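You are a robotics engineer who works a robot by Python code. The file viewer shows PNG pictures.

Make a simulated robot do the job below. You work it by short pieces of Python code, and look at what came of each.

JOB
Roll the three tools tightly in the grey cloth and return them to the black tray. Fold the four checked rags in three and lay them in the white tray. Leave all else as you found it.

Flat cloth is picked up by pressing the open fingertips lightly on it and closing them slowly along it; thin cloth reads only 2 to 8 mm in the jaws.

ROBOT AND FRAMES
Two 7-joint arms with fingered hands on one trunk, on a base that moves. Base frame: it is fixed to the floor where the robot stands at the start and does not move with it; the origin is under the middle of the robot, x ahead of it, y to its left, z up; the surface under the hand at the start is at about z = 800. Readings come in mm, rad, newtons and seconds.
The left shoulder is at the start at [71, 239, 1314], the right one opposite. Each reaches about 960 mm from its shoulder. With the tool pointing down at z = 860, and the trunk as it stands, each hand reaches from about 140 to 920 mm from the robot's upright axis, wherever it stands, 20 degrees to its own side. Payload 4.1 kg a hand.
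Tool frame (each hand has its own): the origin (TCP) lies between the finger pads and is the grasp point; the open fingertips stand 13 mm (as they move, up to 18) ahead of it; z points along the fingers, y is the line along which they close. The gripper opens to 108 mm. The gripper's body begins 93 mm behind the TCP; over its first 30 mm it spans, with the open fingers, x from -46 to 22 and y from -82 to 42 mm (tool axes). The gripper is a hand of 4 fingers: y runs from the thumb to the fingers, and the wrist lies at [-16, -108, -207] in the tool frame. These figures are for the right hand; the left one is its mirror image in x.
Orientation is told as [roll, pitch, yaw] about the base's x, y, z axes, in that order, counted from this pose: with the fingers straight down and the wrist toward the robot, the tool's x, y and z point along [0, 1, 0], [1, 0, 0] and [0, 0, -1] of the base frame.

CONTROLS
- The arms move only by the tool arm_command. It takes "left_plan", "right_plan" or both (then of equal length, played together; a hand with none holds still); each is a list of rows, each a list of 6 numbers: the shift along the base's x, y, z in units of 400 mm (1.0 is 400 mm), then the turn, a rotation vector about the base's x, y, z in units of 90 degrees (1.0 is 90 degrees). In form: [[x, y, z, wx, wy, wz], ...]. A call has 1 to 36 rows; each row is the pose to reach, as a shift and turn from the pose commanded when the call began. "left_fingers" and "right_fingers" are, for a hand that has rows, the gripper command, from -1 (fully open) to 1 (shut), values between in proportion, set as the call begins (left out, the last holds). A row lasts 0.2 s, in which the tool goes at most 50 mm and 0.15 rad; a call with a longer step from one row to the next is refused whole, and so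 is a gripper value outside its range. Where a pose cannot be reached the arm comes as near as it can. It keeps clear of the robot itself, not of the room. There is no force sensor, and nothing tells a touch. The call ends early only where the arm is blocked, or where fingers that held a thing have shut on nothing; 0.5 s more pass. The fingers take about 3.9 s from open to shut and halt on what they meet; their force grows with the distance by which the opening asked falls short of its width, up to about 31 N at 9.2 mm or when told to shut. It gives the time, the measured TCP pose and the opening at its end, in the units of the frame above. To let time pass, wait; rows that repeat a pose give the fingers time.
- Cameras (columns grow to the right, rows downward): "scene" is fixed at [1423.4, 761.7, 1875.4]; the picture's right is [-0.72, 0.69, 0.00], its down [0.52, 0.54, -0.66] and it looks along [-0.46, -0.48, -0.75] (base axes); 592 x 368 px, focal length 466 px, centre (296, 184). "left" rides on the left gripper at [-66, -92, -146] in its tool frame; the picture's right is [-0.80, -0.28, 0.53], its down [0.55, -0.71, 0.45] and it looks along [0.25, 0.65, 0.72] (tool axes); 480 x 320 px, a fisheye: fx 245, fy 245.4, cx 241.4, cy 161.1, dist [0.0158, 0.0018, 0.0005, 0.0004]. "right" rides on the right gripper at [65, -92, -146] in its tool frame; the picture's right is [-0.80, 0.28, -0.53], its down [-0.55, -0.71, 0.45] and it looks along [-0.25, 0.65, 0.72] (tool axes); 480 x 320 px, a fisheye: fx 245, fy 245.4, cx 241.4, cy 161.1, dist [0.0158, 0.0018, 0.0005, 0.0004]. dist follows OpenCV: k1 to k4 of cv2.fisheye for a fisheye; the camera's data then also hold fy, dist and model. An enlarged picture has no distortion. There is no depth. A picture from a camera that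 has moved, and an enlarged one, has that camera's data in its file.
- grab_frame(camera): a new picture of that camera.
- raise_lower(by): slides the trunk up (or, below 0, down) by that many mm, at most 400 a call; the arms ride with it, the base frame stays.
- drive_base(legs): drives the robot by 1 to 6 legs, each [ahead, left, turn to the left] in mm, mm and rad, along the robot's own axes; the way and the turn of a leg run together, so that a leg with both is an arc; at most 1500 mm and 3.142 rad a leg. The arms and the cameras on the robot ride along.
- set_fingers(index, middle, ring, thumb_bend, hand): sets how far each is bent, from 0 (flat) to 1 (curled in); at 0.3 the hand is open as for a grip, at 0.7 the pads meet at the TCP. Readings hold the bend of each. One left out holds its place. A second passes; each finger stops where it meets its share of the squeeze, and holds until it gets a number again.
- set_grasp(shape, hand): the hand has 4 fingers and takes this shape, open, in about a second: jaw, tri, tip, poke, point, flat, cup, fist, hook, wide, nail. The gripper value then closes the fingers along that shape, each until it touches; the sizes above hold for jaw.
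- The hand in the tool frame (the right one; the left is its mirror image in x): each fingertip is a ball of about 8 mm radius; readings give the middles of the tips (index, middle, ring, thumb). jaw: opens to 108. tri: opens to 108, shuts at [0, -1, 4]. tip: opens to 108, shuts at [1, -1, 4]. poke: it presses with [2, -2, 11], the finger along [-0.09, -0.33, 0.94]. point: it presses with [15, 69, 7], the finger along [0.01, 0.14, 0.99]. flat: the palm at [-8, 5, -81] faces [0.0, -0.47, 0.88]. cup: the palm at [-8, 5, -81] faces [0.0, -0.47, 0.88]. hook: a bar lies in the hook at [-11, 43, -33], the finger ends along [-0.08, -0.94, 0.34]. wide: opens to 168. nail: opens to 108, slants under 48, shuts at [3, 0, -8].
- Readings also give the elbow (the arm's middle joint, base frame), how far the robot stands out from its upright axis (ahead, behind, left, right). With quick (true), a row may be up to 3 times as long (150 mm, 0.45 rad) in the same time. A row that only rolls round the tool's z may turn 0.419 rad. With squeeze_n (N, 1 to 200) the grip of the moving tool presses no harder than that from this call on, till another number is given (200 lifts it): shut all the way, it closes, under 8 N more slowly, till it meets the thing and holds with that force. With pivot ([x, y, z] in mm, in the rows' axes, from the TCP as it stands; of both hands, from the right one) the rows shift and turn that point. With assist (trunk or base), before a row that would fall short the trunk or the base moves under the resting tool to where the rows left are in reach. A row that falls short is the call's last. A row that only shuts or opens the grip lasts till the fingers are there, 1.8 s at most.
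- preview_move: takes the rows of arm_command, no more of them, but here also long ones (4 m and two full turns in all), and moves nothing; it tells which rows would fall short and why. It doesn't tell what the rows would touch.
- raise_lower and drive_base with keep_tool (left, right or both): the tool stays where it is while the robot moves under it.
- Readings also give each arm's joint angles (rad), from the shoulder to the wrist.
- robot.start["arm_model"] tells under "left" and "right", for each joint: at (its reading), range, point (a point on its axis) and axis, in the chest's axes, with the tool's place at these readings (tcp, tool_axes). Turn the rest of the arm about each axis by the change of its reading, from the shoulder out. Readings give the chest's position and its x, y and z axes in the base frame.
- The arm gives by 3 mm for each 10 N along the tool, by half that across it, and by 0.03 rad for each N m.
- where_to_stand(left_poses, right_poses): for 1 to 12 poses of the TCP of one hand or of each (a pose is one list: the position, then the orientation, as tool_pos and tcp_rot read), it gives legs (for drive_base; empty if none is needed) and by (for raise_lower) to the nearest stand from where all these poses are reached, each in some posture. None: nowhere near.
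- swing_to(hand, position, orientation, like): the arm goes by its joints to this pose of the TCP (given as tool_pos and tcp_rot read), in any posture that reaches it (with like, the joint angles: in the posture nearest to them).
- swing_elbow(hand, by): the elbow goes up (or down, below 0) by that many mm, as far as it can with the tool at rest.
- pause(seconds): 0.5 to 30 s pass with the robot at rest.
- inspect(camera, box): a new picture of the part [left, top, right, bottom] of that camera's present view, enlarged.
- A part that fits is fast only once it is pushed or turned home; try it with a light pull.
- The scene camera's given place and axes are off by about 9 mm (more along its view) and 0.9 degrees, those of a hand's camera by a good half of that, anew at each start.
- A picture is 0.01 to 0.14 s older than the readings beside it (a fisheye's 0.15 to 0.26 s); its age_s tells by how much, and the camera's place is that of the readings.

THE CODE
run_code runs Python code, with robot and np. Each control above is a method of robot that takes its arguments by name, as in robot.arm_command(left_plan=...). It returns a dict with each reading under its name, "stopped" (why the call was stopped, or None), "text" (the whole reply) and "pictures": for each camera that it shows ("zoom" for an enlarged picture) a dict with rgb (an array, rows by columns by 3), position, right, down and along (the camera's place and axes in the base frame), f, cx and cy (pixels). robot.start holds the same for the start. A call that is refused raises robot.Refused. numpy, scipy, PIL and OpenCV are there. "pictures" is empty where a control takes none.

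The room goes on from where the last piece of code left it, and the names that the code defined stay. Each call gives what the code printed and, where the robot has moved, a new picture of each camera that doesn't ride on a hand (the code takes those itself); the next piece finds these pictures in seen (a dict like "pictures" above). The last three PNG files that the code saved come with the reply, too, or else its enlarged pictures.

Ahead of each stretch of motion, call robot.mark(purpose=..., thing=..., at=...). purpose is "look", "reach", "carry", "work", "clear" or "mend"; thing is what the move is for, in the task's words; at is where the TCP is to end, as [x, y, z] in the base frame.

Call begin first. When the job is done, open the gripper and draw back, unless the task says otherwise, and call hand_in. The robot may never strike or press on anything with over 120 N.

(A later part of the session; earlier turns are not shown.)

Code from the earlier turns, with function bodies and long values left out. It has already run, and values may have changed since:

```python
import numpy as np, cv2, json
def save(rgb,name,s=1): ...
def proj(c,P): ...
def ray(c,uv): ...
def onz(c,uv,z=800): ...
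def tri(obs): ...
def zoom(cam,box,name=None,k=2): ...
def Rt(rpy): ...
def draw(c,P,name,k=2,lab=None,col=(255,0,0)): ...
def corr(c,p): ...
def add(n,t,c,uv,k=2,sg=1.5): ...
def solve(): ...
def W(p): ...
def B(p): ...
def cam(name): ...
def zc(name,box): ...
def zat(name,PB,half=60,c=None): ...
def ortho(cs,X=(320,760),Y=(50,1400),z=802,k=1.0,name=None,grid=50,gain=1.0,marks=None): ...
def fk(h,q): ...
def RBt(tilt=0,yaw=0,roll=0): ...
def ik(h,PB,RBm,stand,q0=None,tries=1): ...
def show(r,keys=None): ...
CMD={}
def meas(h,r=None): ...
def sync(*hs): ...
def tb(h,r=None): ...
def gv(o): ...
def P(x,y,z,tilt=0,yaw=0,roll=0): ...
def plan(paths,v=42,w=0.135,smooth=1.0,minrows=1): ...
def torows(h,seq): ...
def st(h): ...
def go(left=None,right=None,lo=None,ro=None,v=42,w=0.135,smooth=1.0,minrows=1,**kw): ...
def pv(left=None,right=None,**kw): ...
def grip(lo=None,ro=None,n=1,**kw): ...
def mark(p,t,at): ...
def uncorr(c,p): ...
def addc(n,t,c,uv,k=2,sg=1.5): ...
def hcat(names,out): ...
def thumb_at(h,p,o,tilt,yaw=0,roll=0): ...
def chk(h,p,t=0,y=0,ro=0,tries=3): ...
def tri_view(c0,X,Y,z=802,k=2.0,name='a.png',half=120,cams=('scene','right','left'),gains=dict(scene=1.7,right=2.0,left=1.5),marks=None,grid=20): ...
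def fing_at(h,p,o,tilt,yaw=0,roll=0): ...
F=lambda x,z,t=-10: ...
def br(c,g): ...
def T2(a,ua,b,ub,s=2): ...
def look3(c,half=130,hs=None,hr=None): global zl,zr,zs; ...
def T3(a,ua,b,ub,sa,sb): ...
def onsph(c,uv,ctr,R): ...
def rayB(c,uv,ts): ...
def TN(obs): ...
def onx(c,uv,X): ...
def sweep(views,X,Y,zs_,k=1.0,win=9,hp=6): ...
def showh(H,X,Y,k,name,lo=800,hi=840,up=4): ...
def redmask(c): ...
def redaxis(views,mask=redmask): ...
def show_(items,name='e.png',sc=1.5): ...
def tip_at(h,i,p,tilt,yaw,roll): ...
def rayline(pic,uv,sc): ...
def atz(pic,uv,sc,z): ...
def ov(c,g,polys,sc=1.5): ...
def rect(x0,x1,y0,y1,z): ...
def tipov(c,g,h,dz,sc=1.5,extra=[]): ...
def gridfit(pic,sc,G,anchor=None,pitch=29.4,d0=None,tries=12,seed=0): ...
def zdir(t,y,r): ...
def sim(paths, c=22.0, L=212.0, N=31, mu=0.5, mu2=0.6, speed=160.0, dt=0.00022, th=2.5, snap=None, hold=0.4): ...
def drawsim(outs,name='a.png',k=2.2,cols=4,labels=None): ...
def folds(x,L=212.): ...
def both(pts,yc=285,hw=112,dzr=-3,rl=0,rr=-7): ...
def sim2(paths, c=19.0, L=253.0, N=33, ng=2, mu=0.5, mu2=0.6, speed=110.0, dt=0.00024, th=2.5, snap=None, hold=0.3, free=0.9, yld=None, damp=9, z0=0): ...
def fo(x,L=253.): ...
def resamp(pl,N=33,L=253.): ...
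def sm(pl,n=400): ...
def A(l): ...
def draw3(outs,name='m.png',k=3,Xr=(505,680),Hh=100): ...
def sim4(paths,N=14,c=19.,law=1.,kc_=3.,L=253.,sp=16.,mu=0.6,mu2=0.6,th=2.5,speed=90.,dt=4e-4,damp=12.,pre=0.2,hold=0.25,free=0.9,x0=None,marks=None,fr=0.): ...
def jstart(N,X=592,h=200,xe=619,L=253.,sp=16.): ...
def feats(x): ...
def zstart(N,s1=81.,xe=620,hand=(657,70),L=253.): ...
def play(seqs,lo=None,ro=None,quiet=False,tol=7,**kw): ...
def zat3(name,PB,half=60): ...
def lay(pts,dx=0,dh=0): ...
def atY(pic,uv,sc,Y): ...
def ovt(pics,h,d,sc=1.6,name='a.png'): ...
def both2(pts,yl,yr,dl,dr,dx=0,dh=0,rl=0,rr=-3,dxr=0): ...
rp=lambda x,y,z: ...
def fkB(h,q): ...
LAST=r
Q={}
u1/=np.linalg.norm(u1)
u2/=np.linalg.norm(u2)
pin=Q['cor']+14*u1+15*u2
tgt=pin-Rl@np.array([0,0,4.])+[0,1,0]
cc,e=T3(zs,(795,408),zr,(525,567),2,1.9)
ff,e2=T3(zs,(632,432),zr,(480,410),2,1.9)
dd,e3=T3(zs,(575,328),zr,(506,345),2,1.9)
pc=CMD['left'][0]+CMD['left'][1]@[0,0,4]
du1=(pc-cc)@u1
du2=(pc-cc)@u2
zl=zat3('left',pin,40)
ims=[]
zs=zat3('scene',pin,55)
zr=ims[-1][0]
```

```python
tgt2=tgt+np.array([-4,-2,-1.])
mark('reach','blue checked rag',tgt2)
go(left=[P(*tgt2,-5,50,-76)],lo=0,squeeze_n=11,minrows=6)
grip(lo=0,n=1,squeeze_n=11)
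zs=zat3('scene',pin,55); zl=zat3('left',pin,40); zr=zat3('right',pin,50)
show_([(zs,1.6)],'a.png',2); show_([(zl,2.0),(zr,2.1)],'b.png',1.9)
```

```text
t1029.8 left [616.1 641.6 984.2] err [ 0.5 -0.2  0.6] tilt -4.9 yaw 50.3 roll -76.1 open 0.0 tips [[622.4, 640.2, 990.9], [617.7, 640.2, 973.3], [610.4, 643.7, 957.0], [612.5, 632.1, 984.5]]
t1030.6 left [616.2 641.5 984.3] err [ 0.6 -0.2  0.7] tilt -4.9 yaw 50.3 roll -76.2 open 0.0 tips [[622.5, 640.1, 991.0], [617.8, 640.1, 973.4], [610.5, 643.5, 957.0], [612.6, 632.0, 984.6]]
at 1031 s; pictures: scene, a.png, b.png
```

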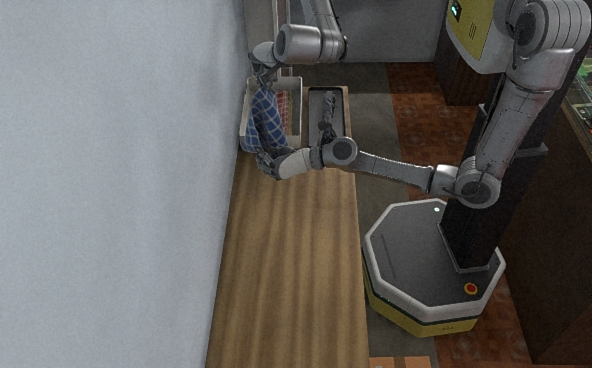

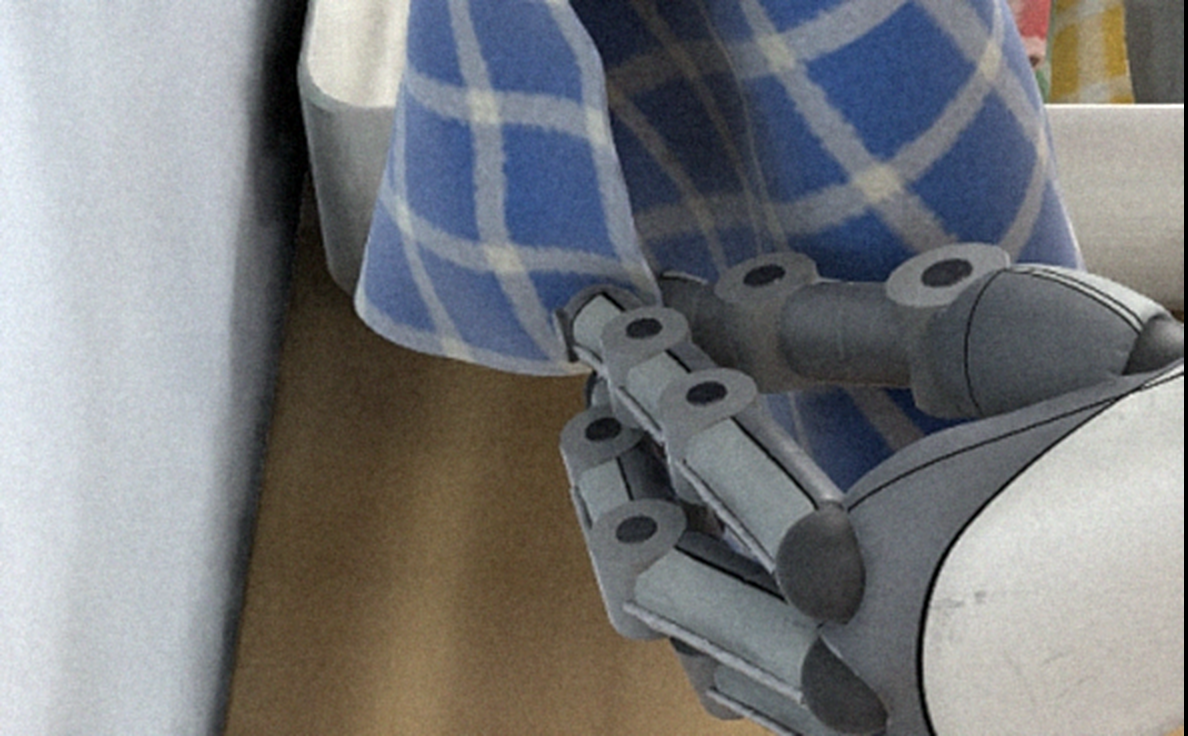

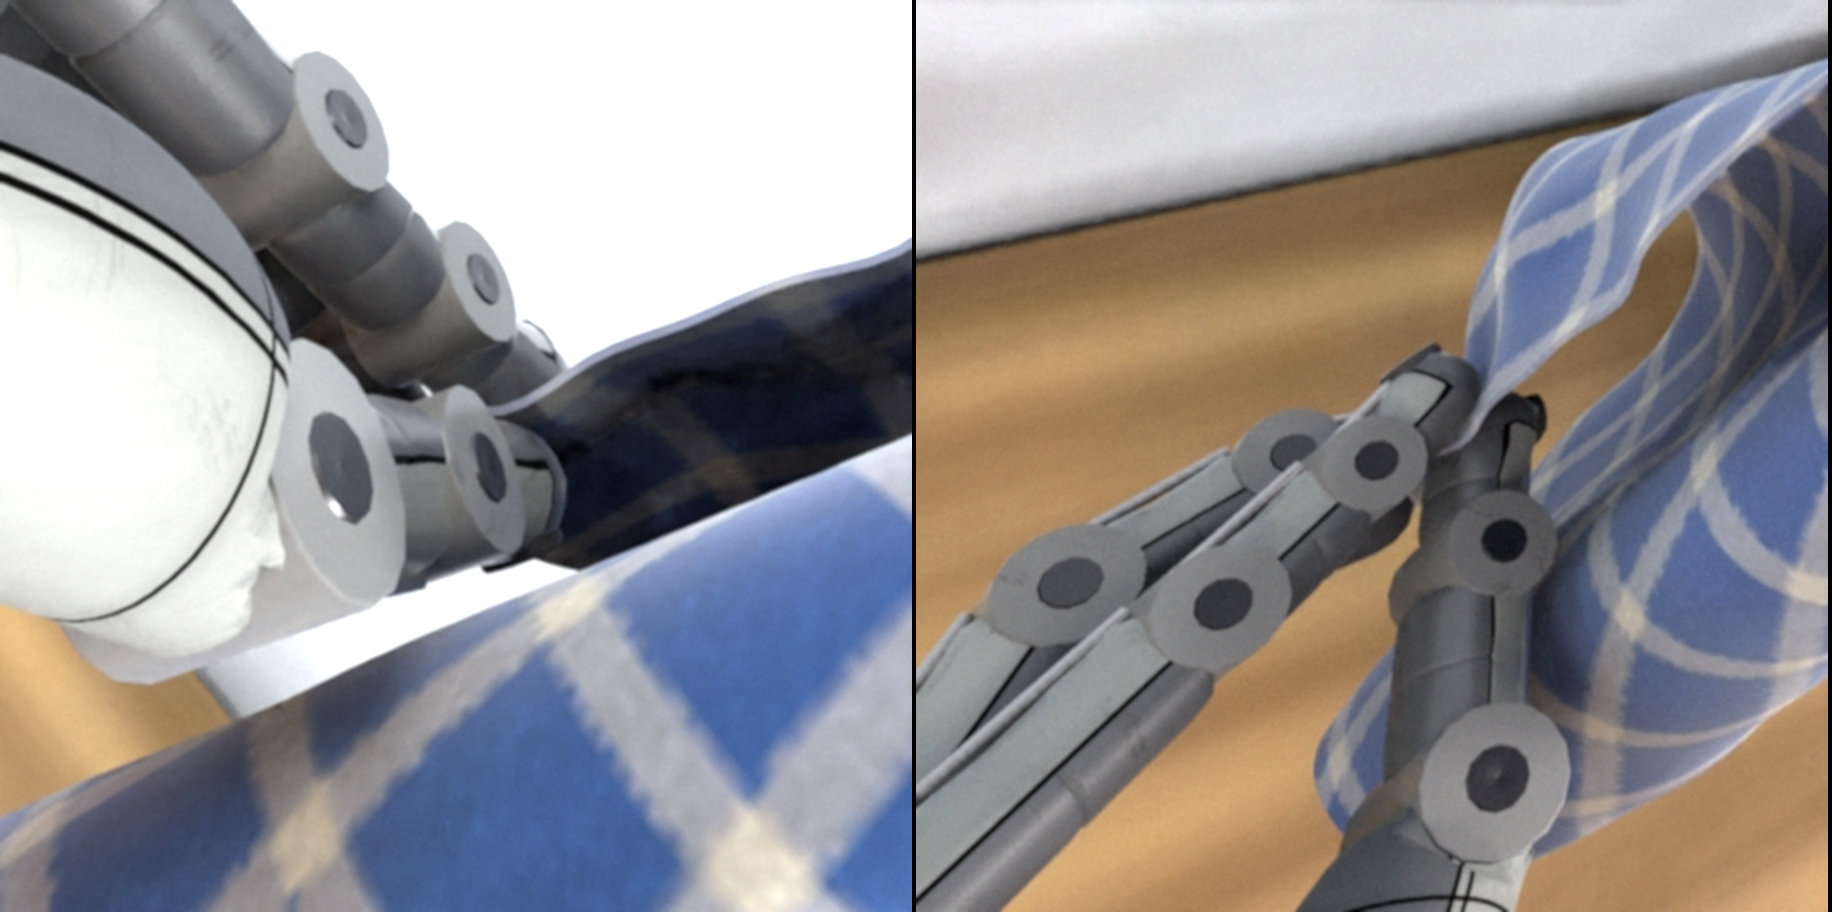

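```python
Rp=[P(585,555,1165,8,-28,-4),P(585,515,1148,6,-8,-2),P(590,490,1135,6,0,-2)]
Lp=[P(598,690,1025,0,33,-52),P(590,705,1095,4,12,-18),P(590,696,1135,6,0,0)]
sq=plan({'left':Lp,'right':Rp},v=35); print([round(np.linalg.norm(a[0]-b[0])) for a,b in zip(sq['left'],sq['right'])])
t=robot.preview_move(left_plan=torows('left',sq['left']),right_plan=torows('right',sq['right']))['text']; print(t[:300])
if t.startswith('every row'):
    mark('work','blue checked rag',(590,696,1135))
    go(left=Lp,right=Rp,v=35)
    print(LAST['left_joint angles'],LAST['right_joint angles'])
    zs=zat3('scene',(590,593,1020),150); l=cam('left'); r=cam('right')
    show_([(zs,1.6)],'a.png',2); show_([(l,1.6),(r,2.1)],'b.png',2)
```

```text
[193, 189, 189, 192, 193, 190, 189, 190, 194, 197, 199, 203, 206]
every row is in reach
left fingertips at the last pose, as now bent (base frame): [[905.0, 67.0, 1132.0], [917.0, 80.0, 1131.0], [929.0, 94.0, 1135.0], [902.0, 80.0, 1131.0]]
right fingertips at the last pose, as now bent (base frame): [[775.0, -70.0, 1129.0], [758.0, -79.0, 1130.0], [744.0, -90.0, 
t1033.8 left [ 590.5  695.7 1135.8] err [ 0.5 -0.3  0.8] tilt 6.2 yaw -0.1 roll -0.1 open 0.0 tips [[593.3, 687.6, 1132.2], [591.1, 706.2, 1132.1], [591.0, 723.6, 1134.8], [582.2, 694.6, 1130.6]]
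t1033.8 right [ 589.7  489.6 1134.1] err [-0.3 -0.4 -0.9] tilt 6.0 yaw -0.2 roll -1.9 open 0.0 tips [[596.1, 498.8, 1128.2], [592.3, 478.9, 1129.2], [589.7, 461.4, 1134.6], [586.1, 491.7, 1129.8]]
[1.175, 0.986, -1.396, 2.157, 0.541, -1.216, 1.485] [1.688, 0.782, -1.946, 2.211, 0.698, -1.36, 2.21]
at 1034 s; pictures: scene, a.png, b.png
```

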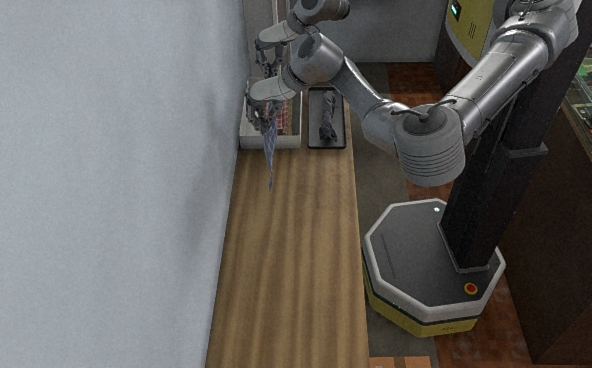

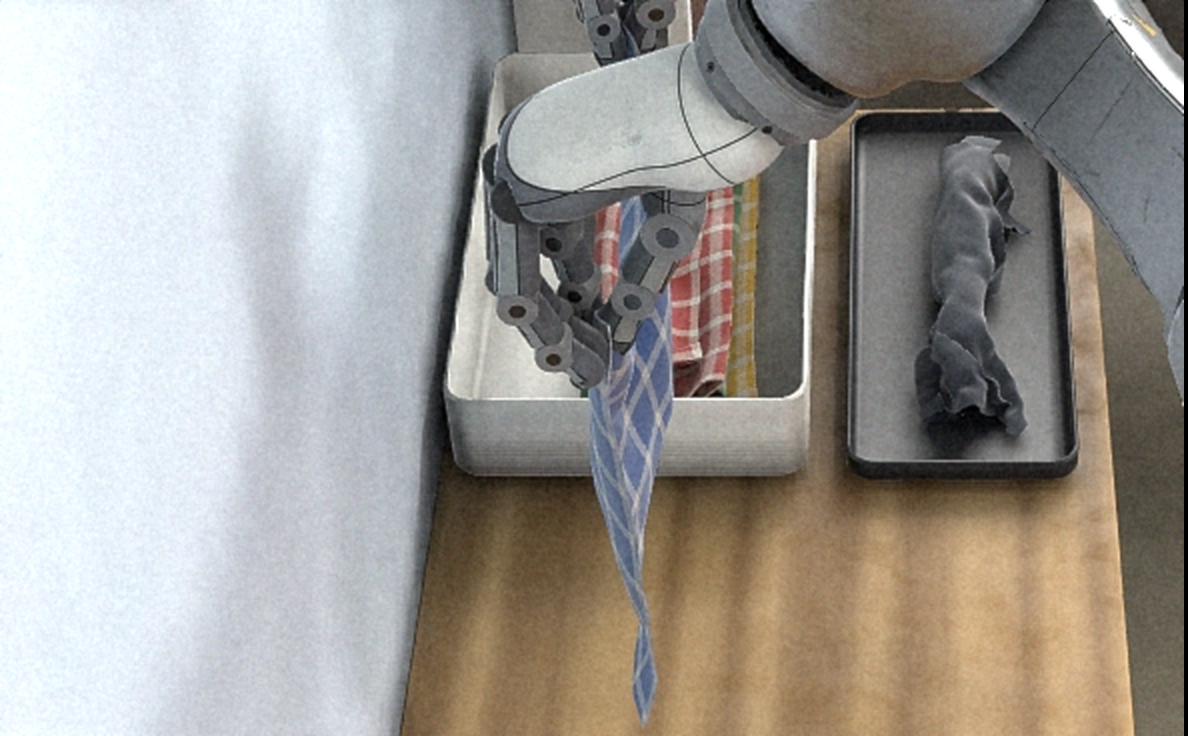

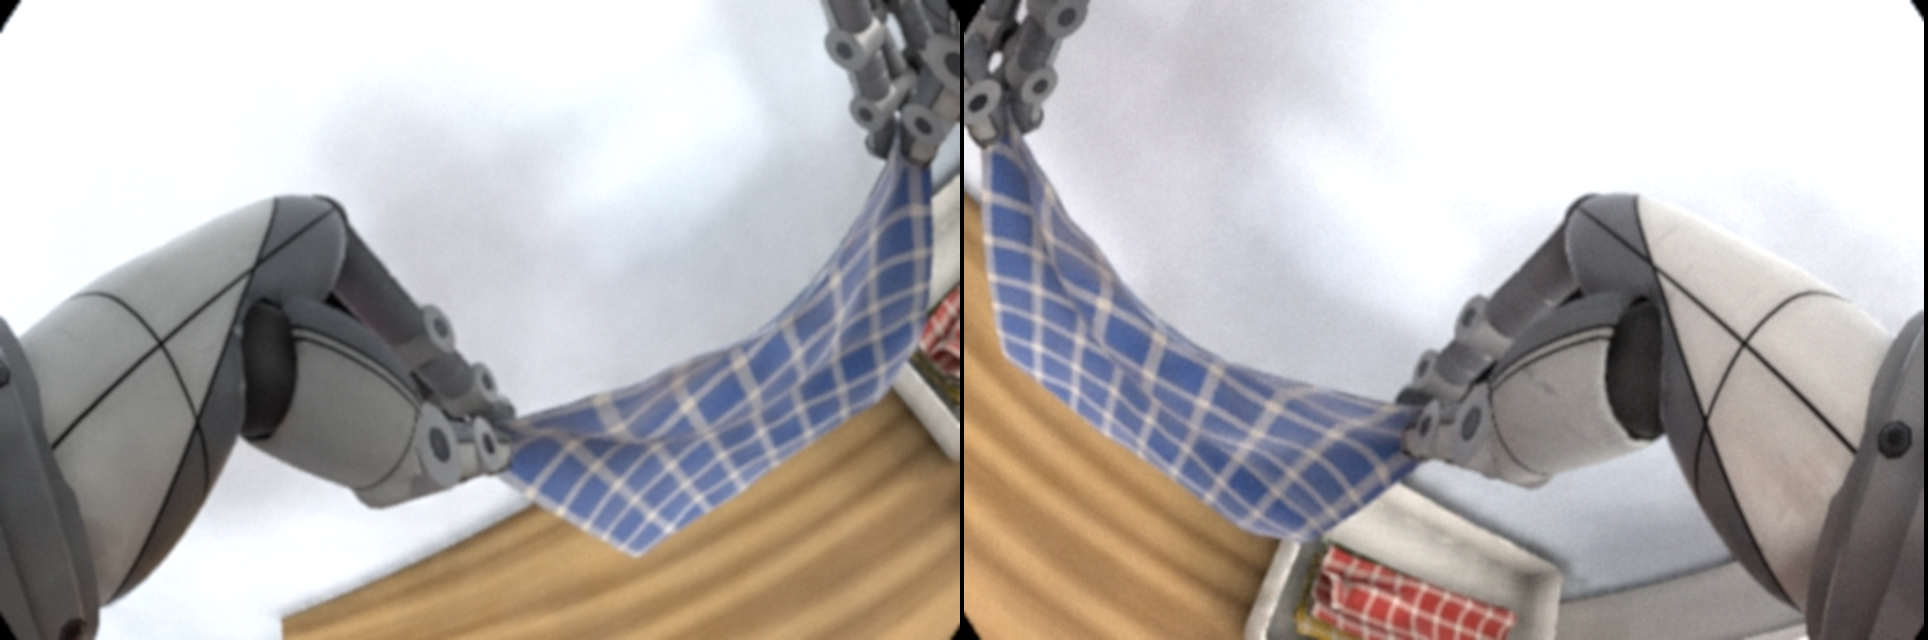

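```python
Rp=[P(640,230,1130,6,0,-2),P(655,170,1112,8,0,-2)]
Lp=[P(640,443,1130,6,0,0),P(655,384,1112,8,0,0)]
sq=plan({'left':Lp,'right':Rp},v=32,smooth=2)
t=robot.preview_move(left_plan=torows('left',sq['left']),right_plan=torows('right',sq['right']))['text']; print(t[:300])
if t.startswith('every row'):
    mark('carry','blue checked rag',(655,384,1112))
    go(left=Lp,right=Rp,v=32,smooth=2)
    robot.pause(seconds=1.0)
    print(LAST['left_joint angles'],LAST['right_joint angles'])
    zs=zat3('scene',(640,280,960),150); l=cam('left'); r=cam('right')
    zl=zat3('left',(655,280,900),110); zr=zat3('right',(655,280,900),110)
    show_([(zs,1.6)],'a.png',2); show_([(l,1.6),(r,2.1)],'b.png',2); show_([(zl,1.6),(zr,2.1)],'c.png',1.9)
```

```text
every row is in reach
left fingertips at the last pose, as now bent (base frame): [[730.0, -200.0, 1109.0], [743.0, -186.0, 1109.0], [754.0, -173.0, 1112.0], [728.0, -187.0, 1108.0]]
right fingertips at the last pose, as now bent (base frame): [[595.0, -341.0, 1106.0], [578.0, -352.0, 1107.0], [563.
t1038.8 left [ 655.2  383.  1112.5] err [ 0.2 -1.   0.5] tilt 8.0 yaw 0.1 roll -0.2 open 0.0 tips [[658.1, 374.9, 1109.0], [655.9, 393.5, 1108.8], [655.6, 410.9, 1111.4], [647.1, 381.8, 1107.0]]
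t1038.8 right [ 655.5  169.8 1111.6] err [ 0.5 -0.2 -0.4] tilt 7.8 yaw -0.1 roll -2.0 open 0.0 tips [[662.0, 179.0, 1105.9], [658.2, 159.2, 1106.8], [655.5, 141.7, 1112.2], [652.0, 171.9, 1107.2]]
[1.377, 0.188, -1.461, 1.55, 0.55, -1.379, 1.634] [1.497, 1.489, -2.107, 2.115, 0.293, -0.784, 1.876]
at 1040 s; pictures: scene, a.png, b.png, c.png
```

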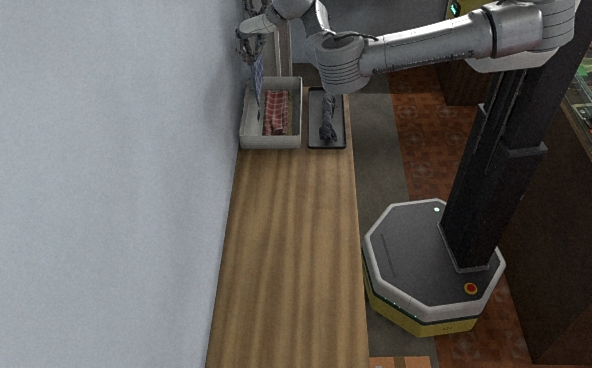

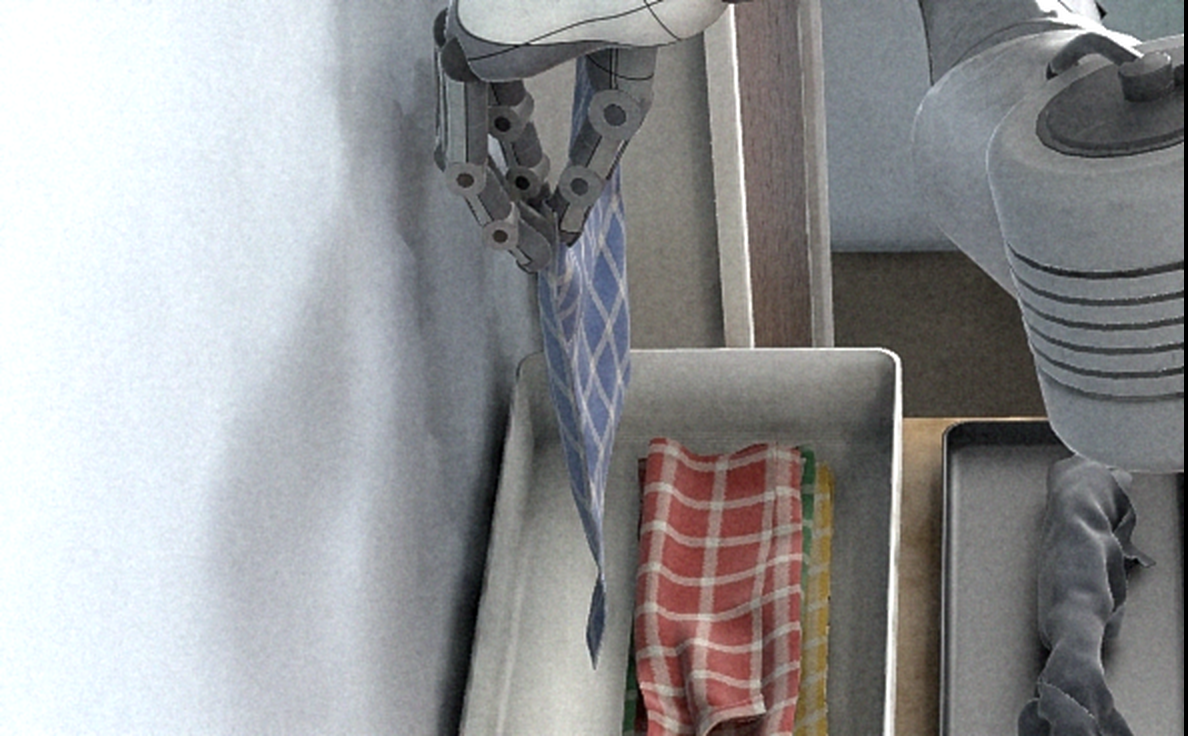

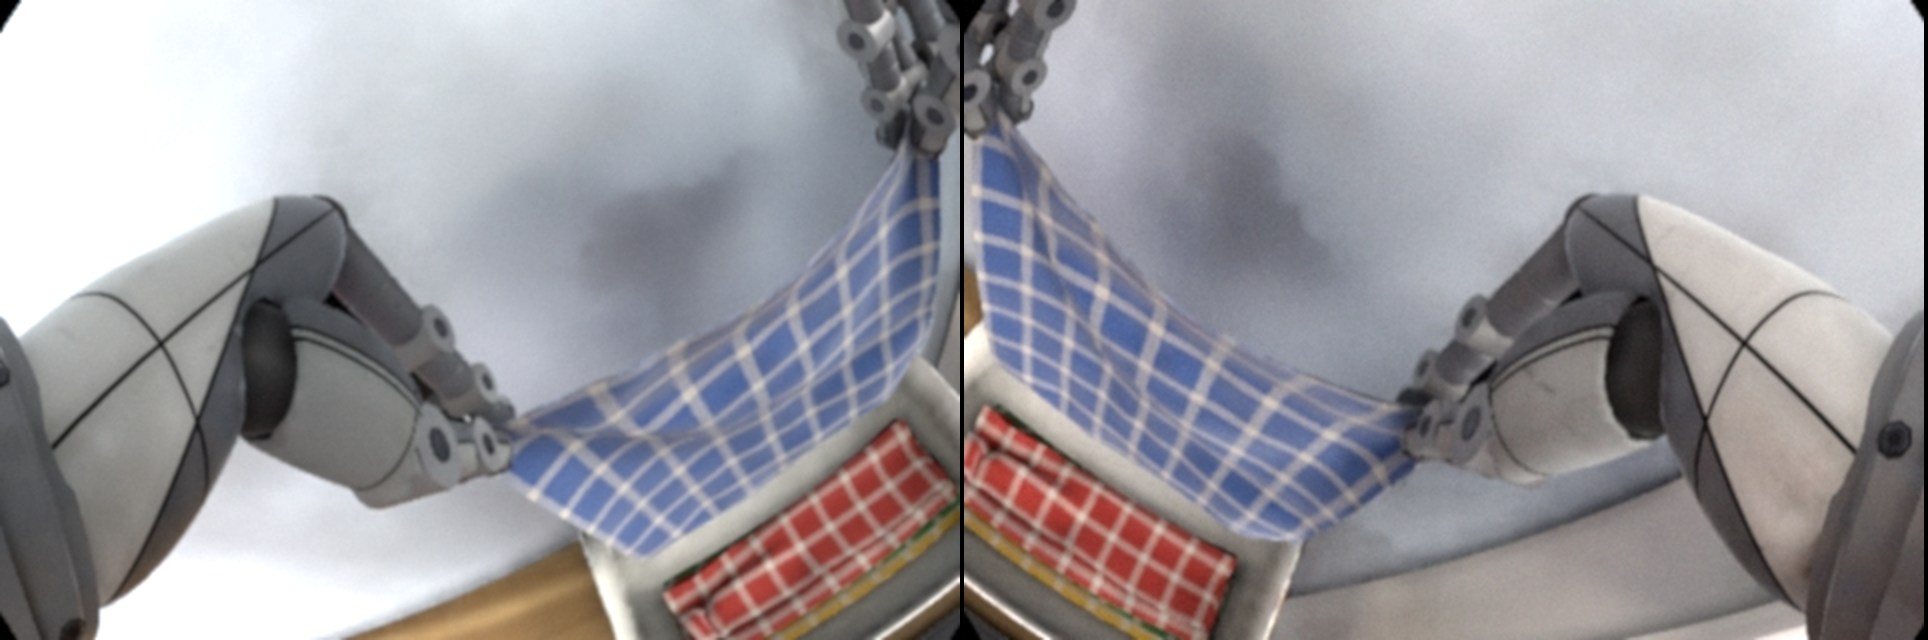

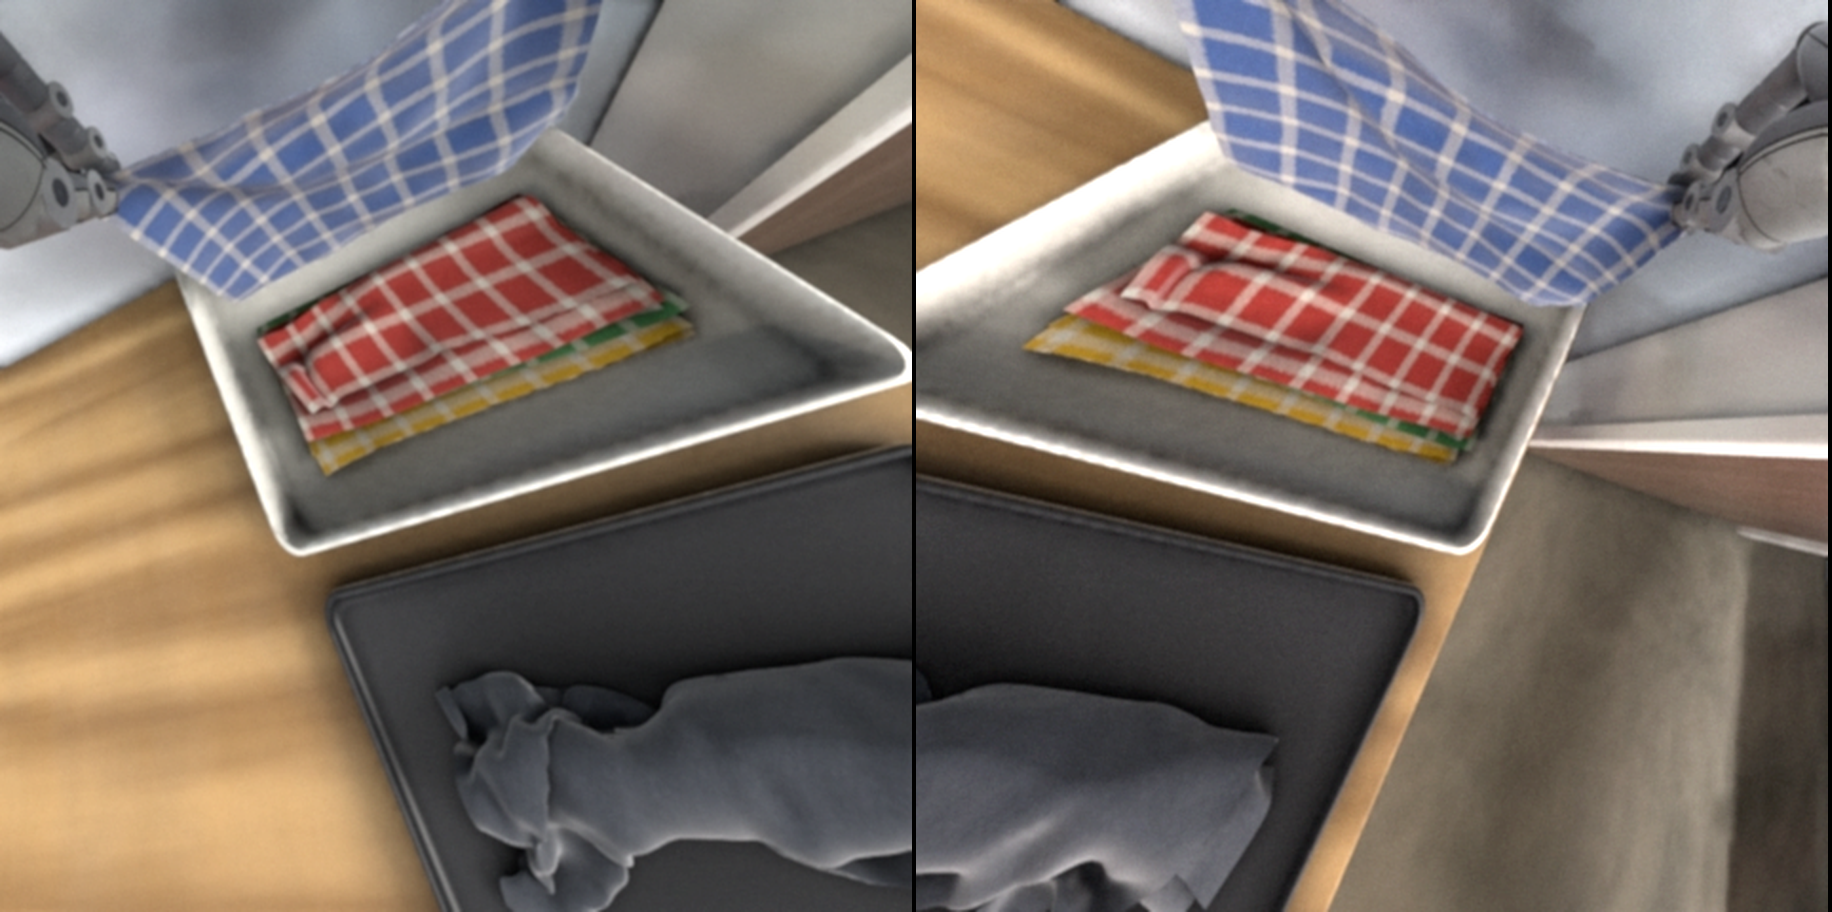

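```python
a1=zat3('left',(655,385,885),45); a2=zat3('right',(655,385,885),45); b1=zat3('left',(665,170,885),45); b2=zat3('right',(665,170,885),45)
t1=zat3('left',(665,277,1100),70); t2=zat3('right',(665,277,1100),70)
show_([(a1,1.6),(a2,2.1)],'a.png',1.9); show_([(b1,1.6),(b2,2.1)],'b.png',1.9); show_([(t1,1.6),(t2,2.1)],'c.png',1.9)
```

```text
at 1040 s; pictures: a.png, b.png, c.png
```

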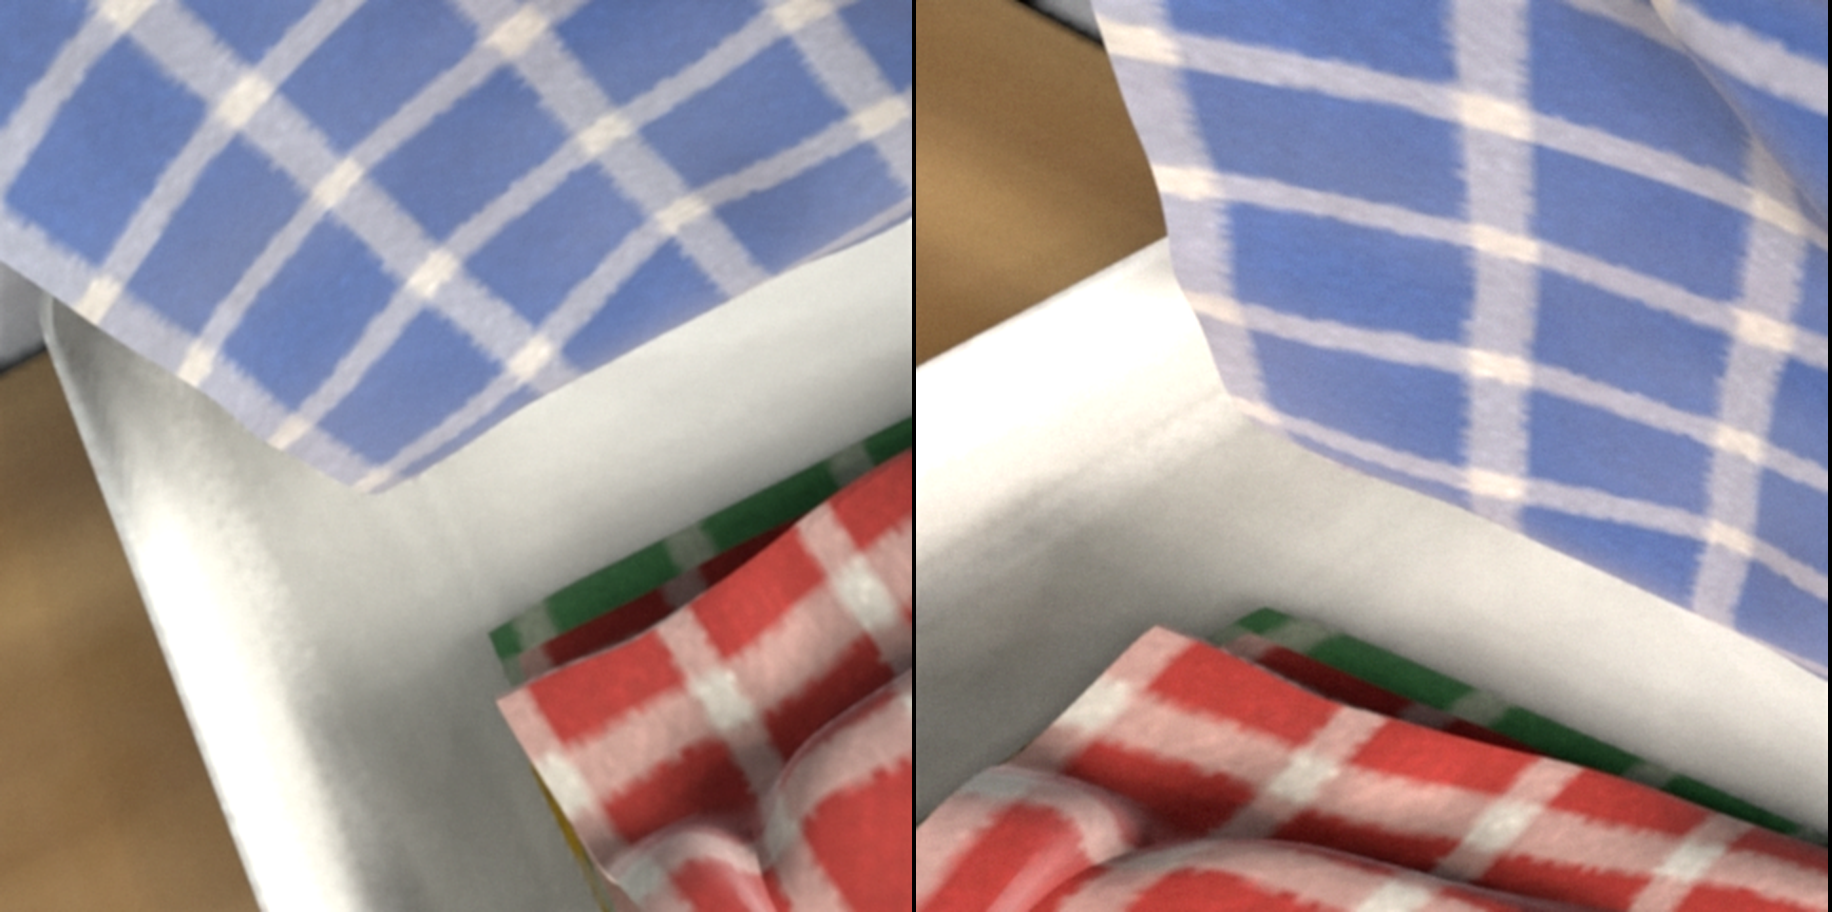

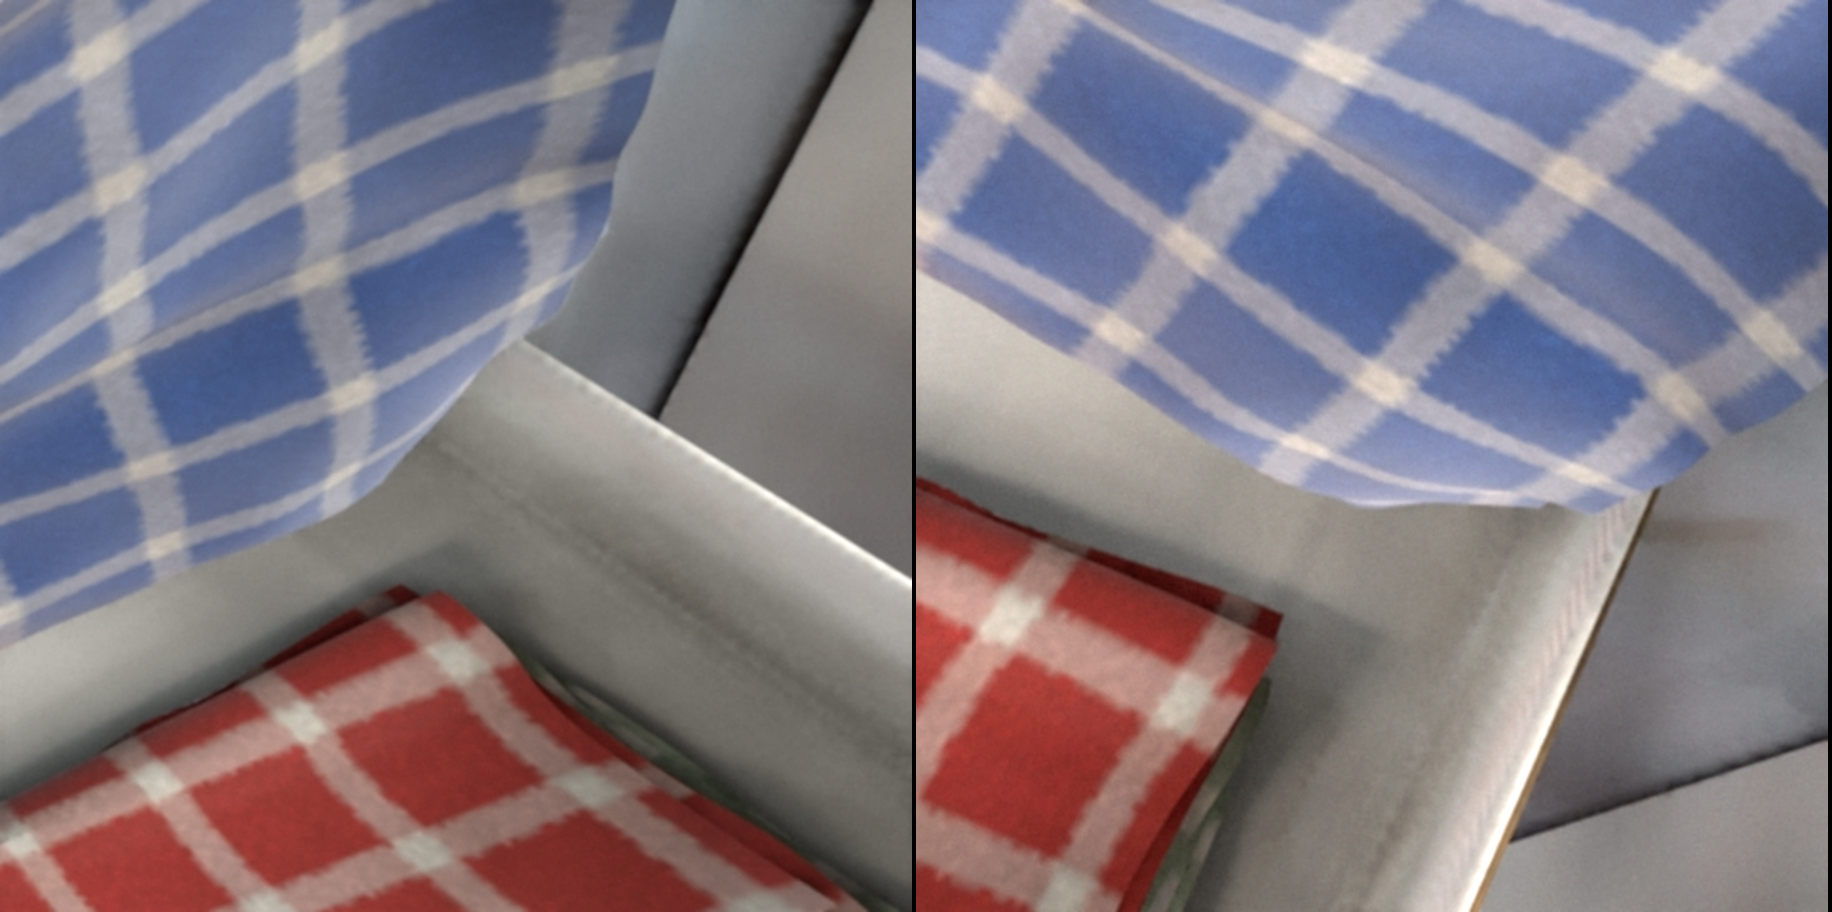

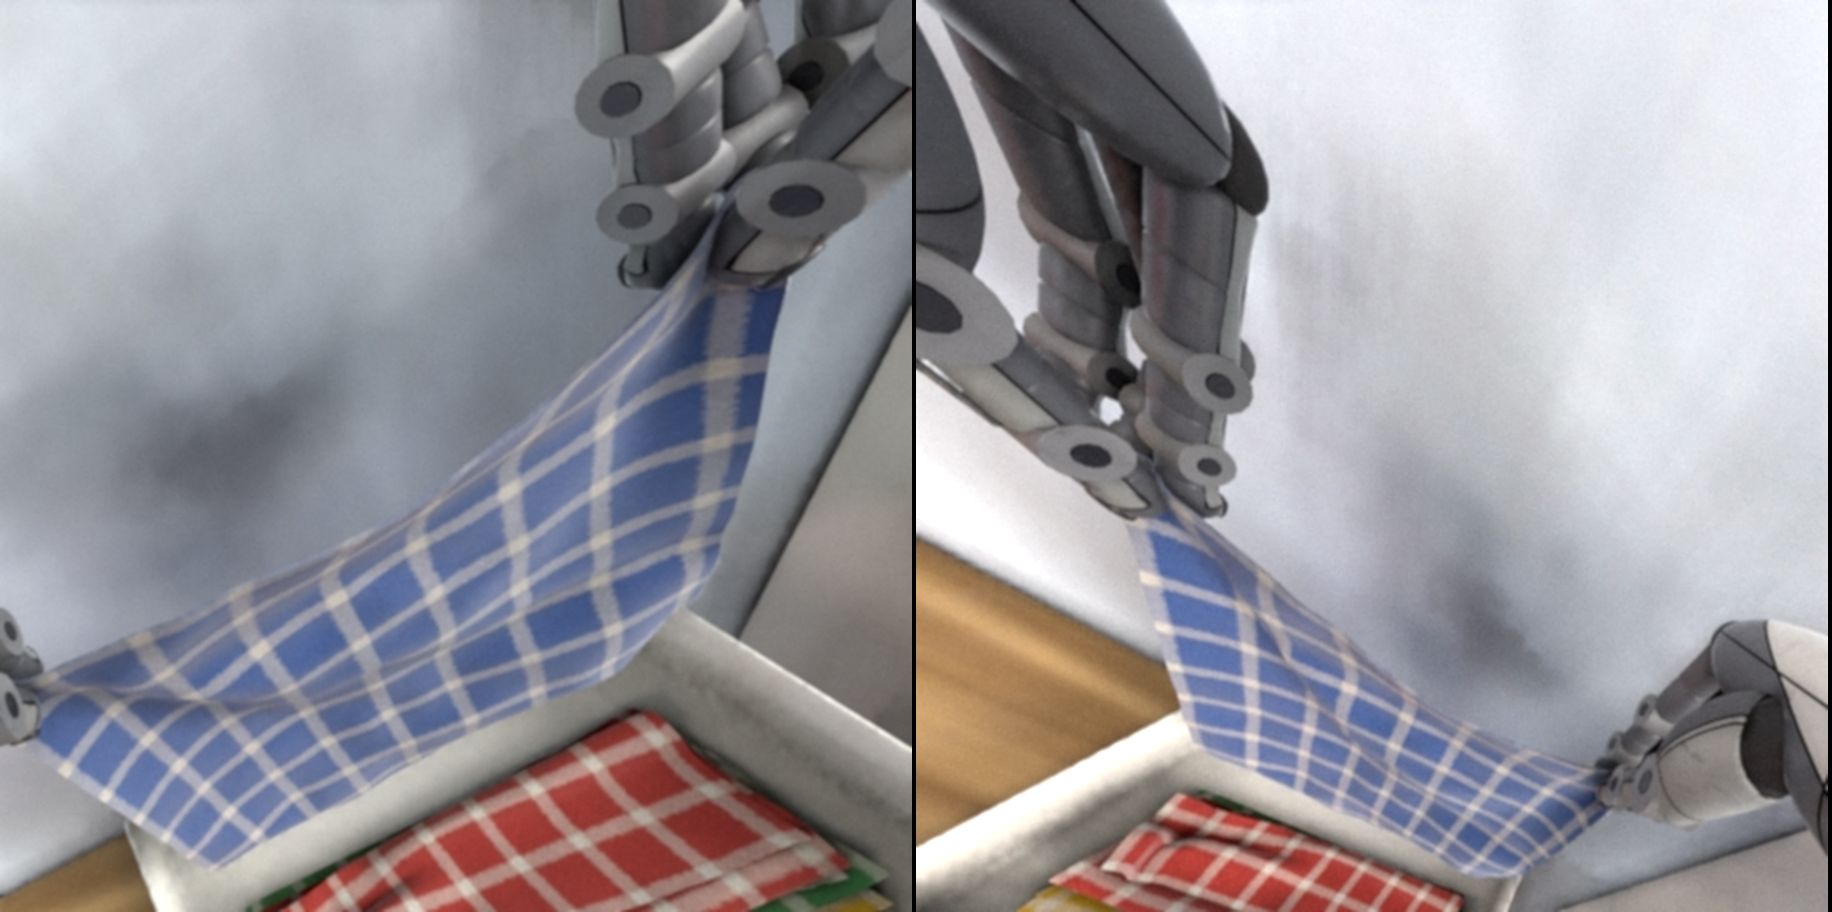

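```python
for n,a,b in [('BL',(372,493),(319,408)),('r0c1',(532,358),(578,487)),('r0c2',(685,212),(813,537)),('r1c0',(288,430),(302,308)),('r3c1',(243,98),(580,115)),('red far-left corner',(497,700),(240,627)),('green corner',(488,633),(348,607))]:
    print(n,T3(a1,a,a2,b,1.9,1.9))
for n,a,b in [('r0c7',(342,478),(388,447)),('r0c6',(165,547),(206,333)),('r1c8',(525,305),(660,473)),('r1c7',(352,393),(472,383)),('r2c8',(545,187),(762,397)),('r3c8',(583,75),(858,335)),('red far-right',(440,592),(361,640)),('red x',(455,660),(268,705))]:
    print(n,T3(b1,a,b2,b,1.9,1.9))
for n,a,b in [('t',(415,547),(605,768)),('t',(333,600),(545,742)),('t',(260,652),(490,717)),('t',(175,688),(432,688))]:
    print(n,T3(t1,a,t2,b,1.9,1.9))
```

```text
BL (array([641.3, 389.6, 912.1]), 0.3)
r0c1 (array([648.8, 361.6, 907.4]), 0.7)
r0c2 (array([656.1, 332.9, 910.5]), 0.4)
r1c0 (array([644.8, 390.9, 936.4]), 0.7)
r3c1 (array([659.4, 364.7, 996.2]), 0.5)
red far-left corner (array([630.4, 403.4, 830.6]), 0.8)
green corner (array([643.9, 404.3, 809.7]), 0.8)
r0c7 (array([648.6, 187.3, 910.9]), 0.1)
r0c6 (array([652. , 215.7, 908. ]), 0.1)
r1c8 (array([651.4, 158.5, 938.9]), 0.0)
r1c7 (array([650.6, 186.4, 939.8]), 0.1)
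r2c8 (array([652.6, 160. , 973.6]), 0.2)
r3c8 (array([ 651.7,  161.2, 1003.3]), 0.1)
red far-right (array([645.5, 163.9, 833.9]), 0.1)
red x (array([634.3, 170.9, 828.9]), 0.4)
t (array([769.8, 189.3, 883.6]), 6.3)
t (array([734.3, 257.1, 929.9]), 2.5)
t (array([724.2, 306.4, 936.3]), 1.7)
t (array([730.1, 358.9, 928. ]), 3.3)
at 1040 s; pictures: none, as the robot has not moved
```

```python
KB=dict(yl=390,yr=169,dl=0,dr=1,dh=20,rl=0,rr=-2)
mark('work','blue checked rag',(608,390,1021))
go(**both2([(672,220,10,0),(672,197,10,0),(640,194,5,0),(608,192,0,0)],**KB),v=[32,22,18,18])
robot.pause(seconds=0.6)
def look3(X=615,Z=850):
    global zs,zl,zr
    zs=zat3('scene',(X,280,Z+20),100); zl=zat3('left',(X,280,Z),115); zr=zat3('right',(X,280,Z),115)
    show_([(zs,1.6)],'a.png',2); show_([(zl,1.6),(zr,2.1)],'b.png',1.9)
look3()
```

```text
t1042.0 left [ 608.   388.9 1022.2] err [-0.  -1.1  1.2] tilt 0.2 yaw 0.0 roll -0.3 open 0.0 tips [[610.4, 380.8, 1018.4], [608.2, 399.4, 1018.4], [608.3, 416.8, 1021.1], [599.2, 387.8, 1017.9]]
t1042.0 right [ 607.7  169.4 1021.6] err [-0.3  0.4 -0.4] tilt -0.0 yaw 0.1 roll -1.8 open 0.0 tips [[613.4, 178.6, 1015.1], [609.3, 158.9, 1015.8], [607.8, 141.2, 1022.1], [603.6, 171.5, 1017.7]]
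at 1043 s; pictures: scene, a.png, b.png
```

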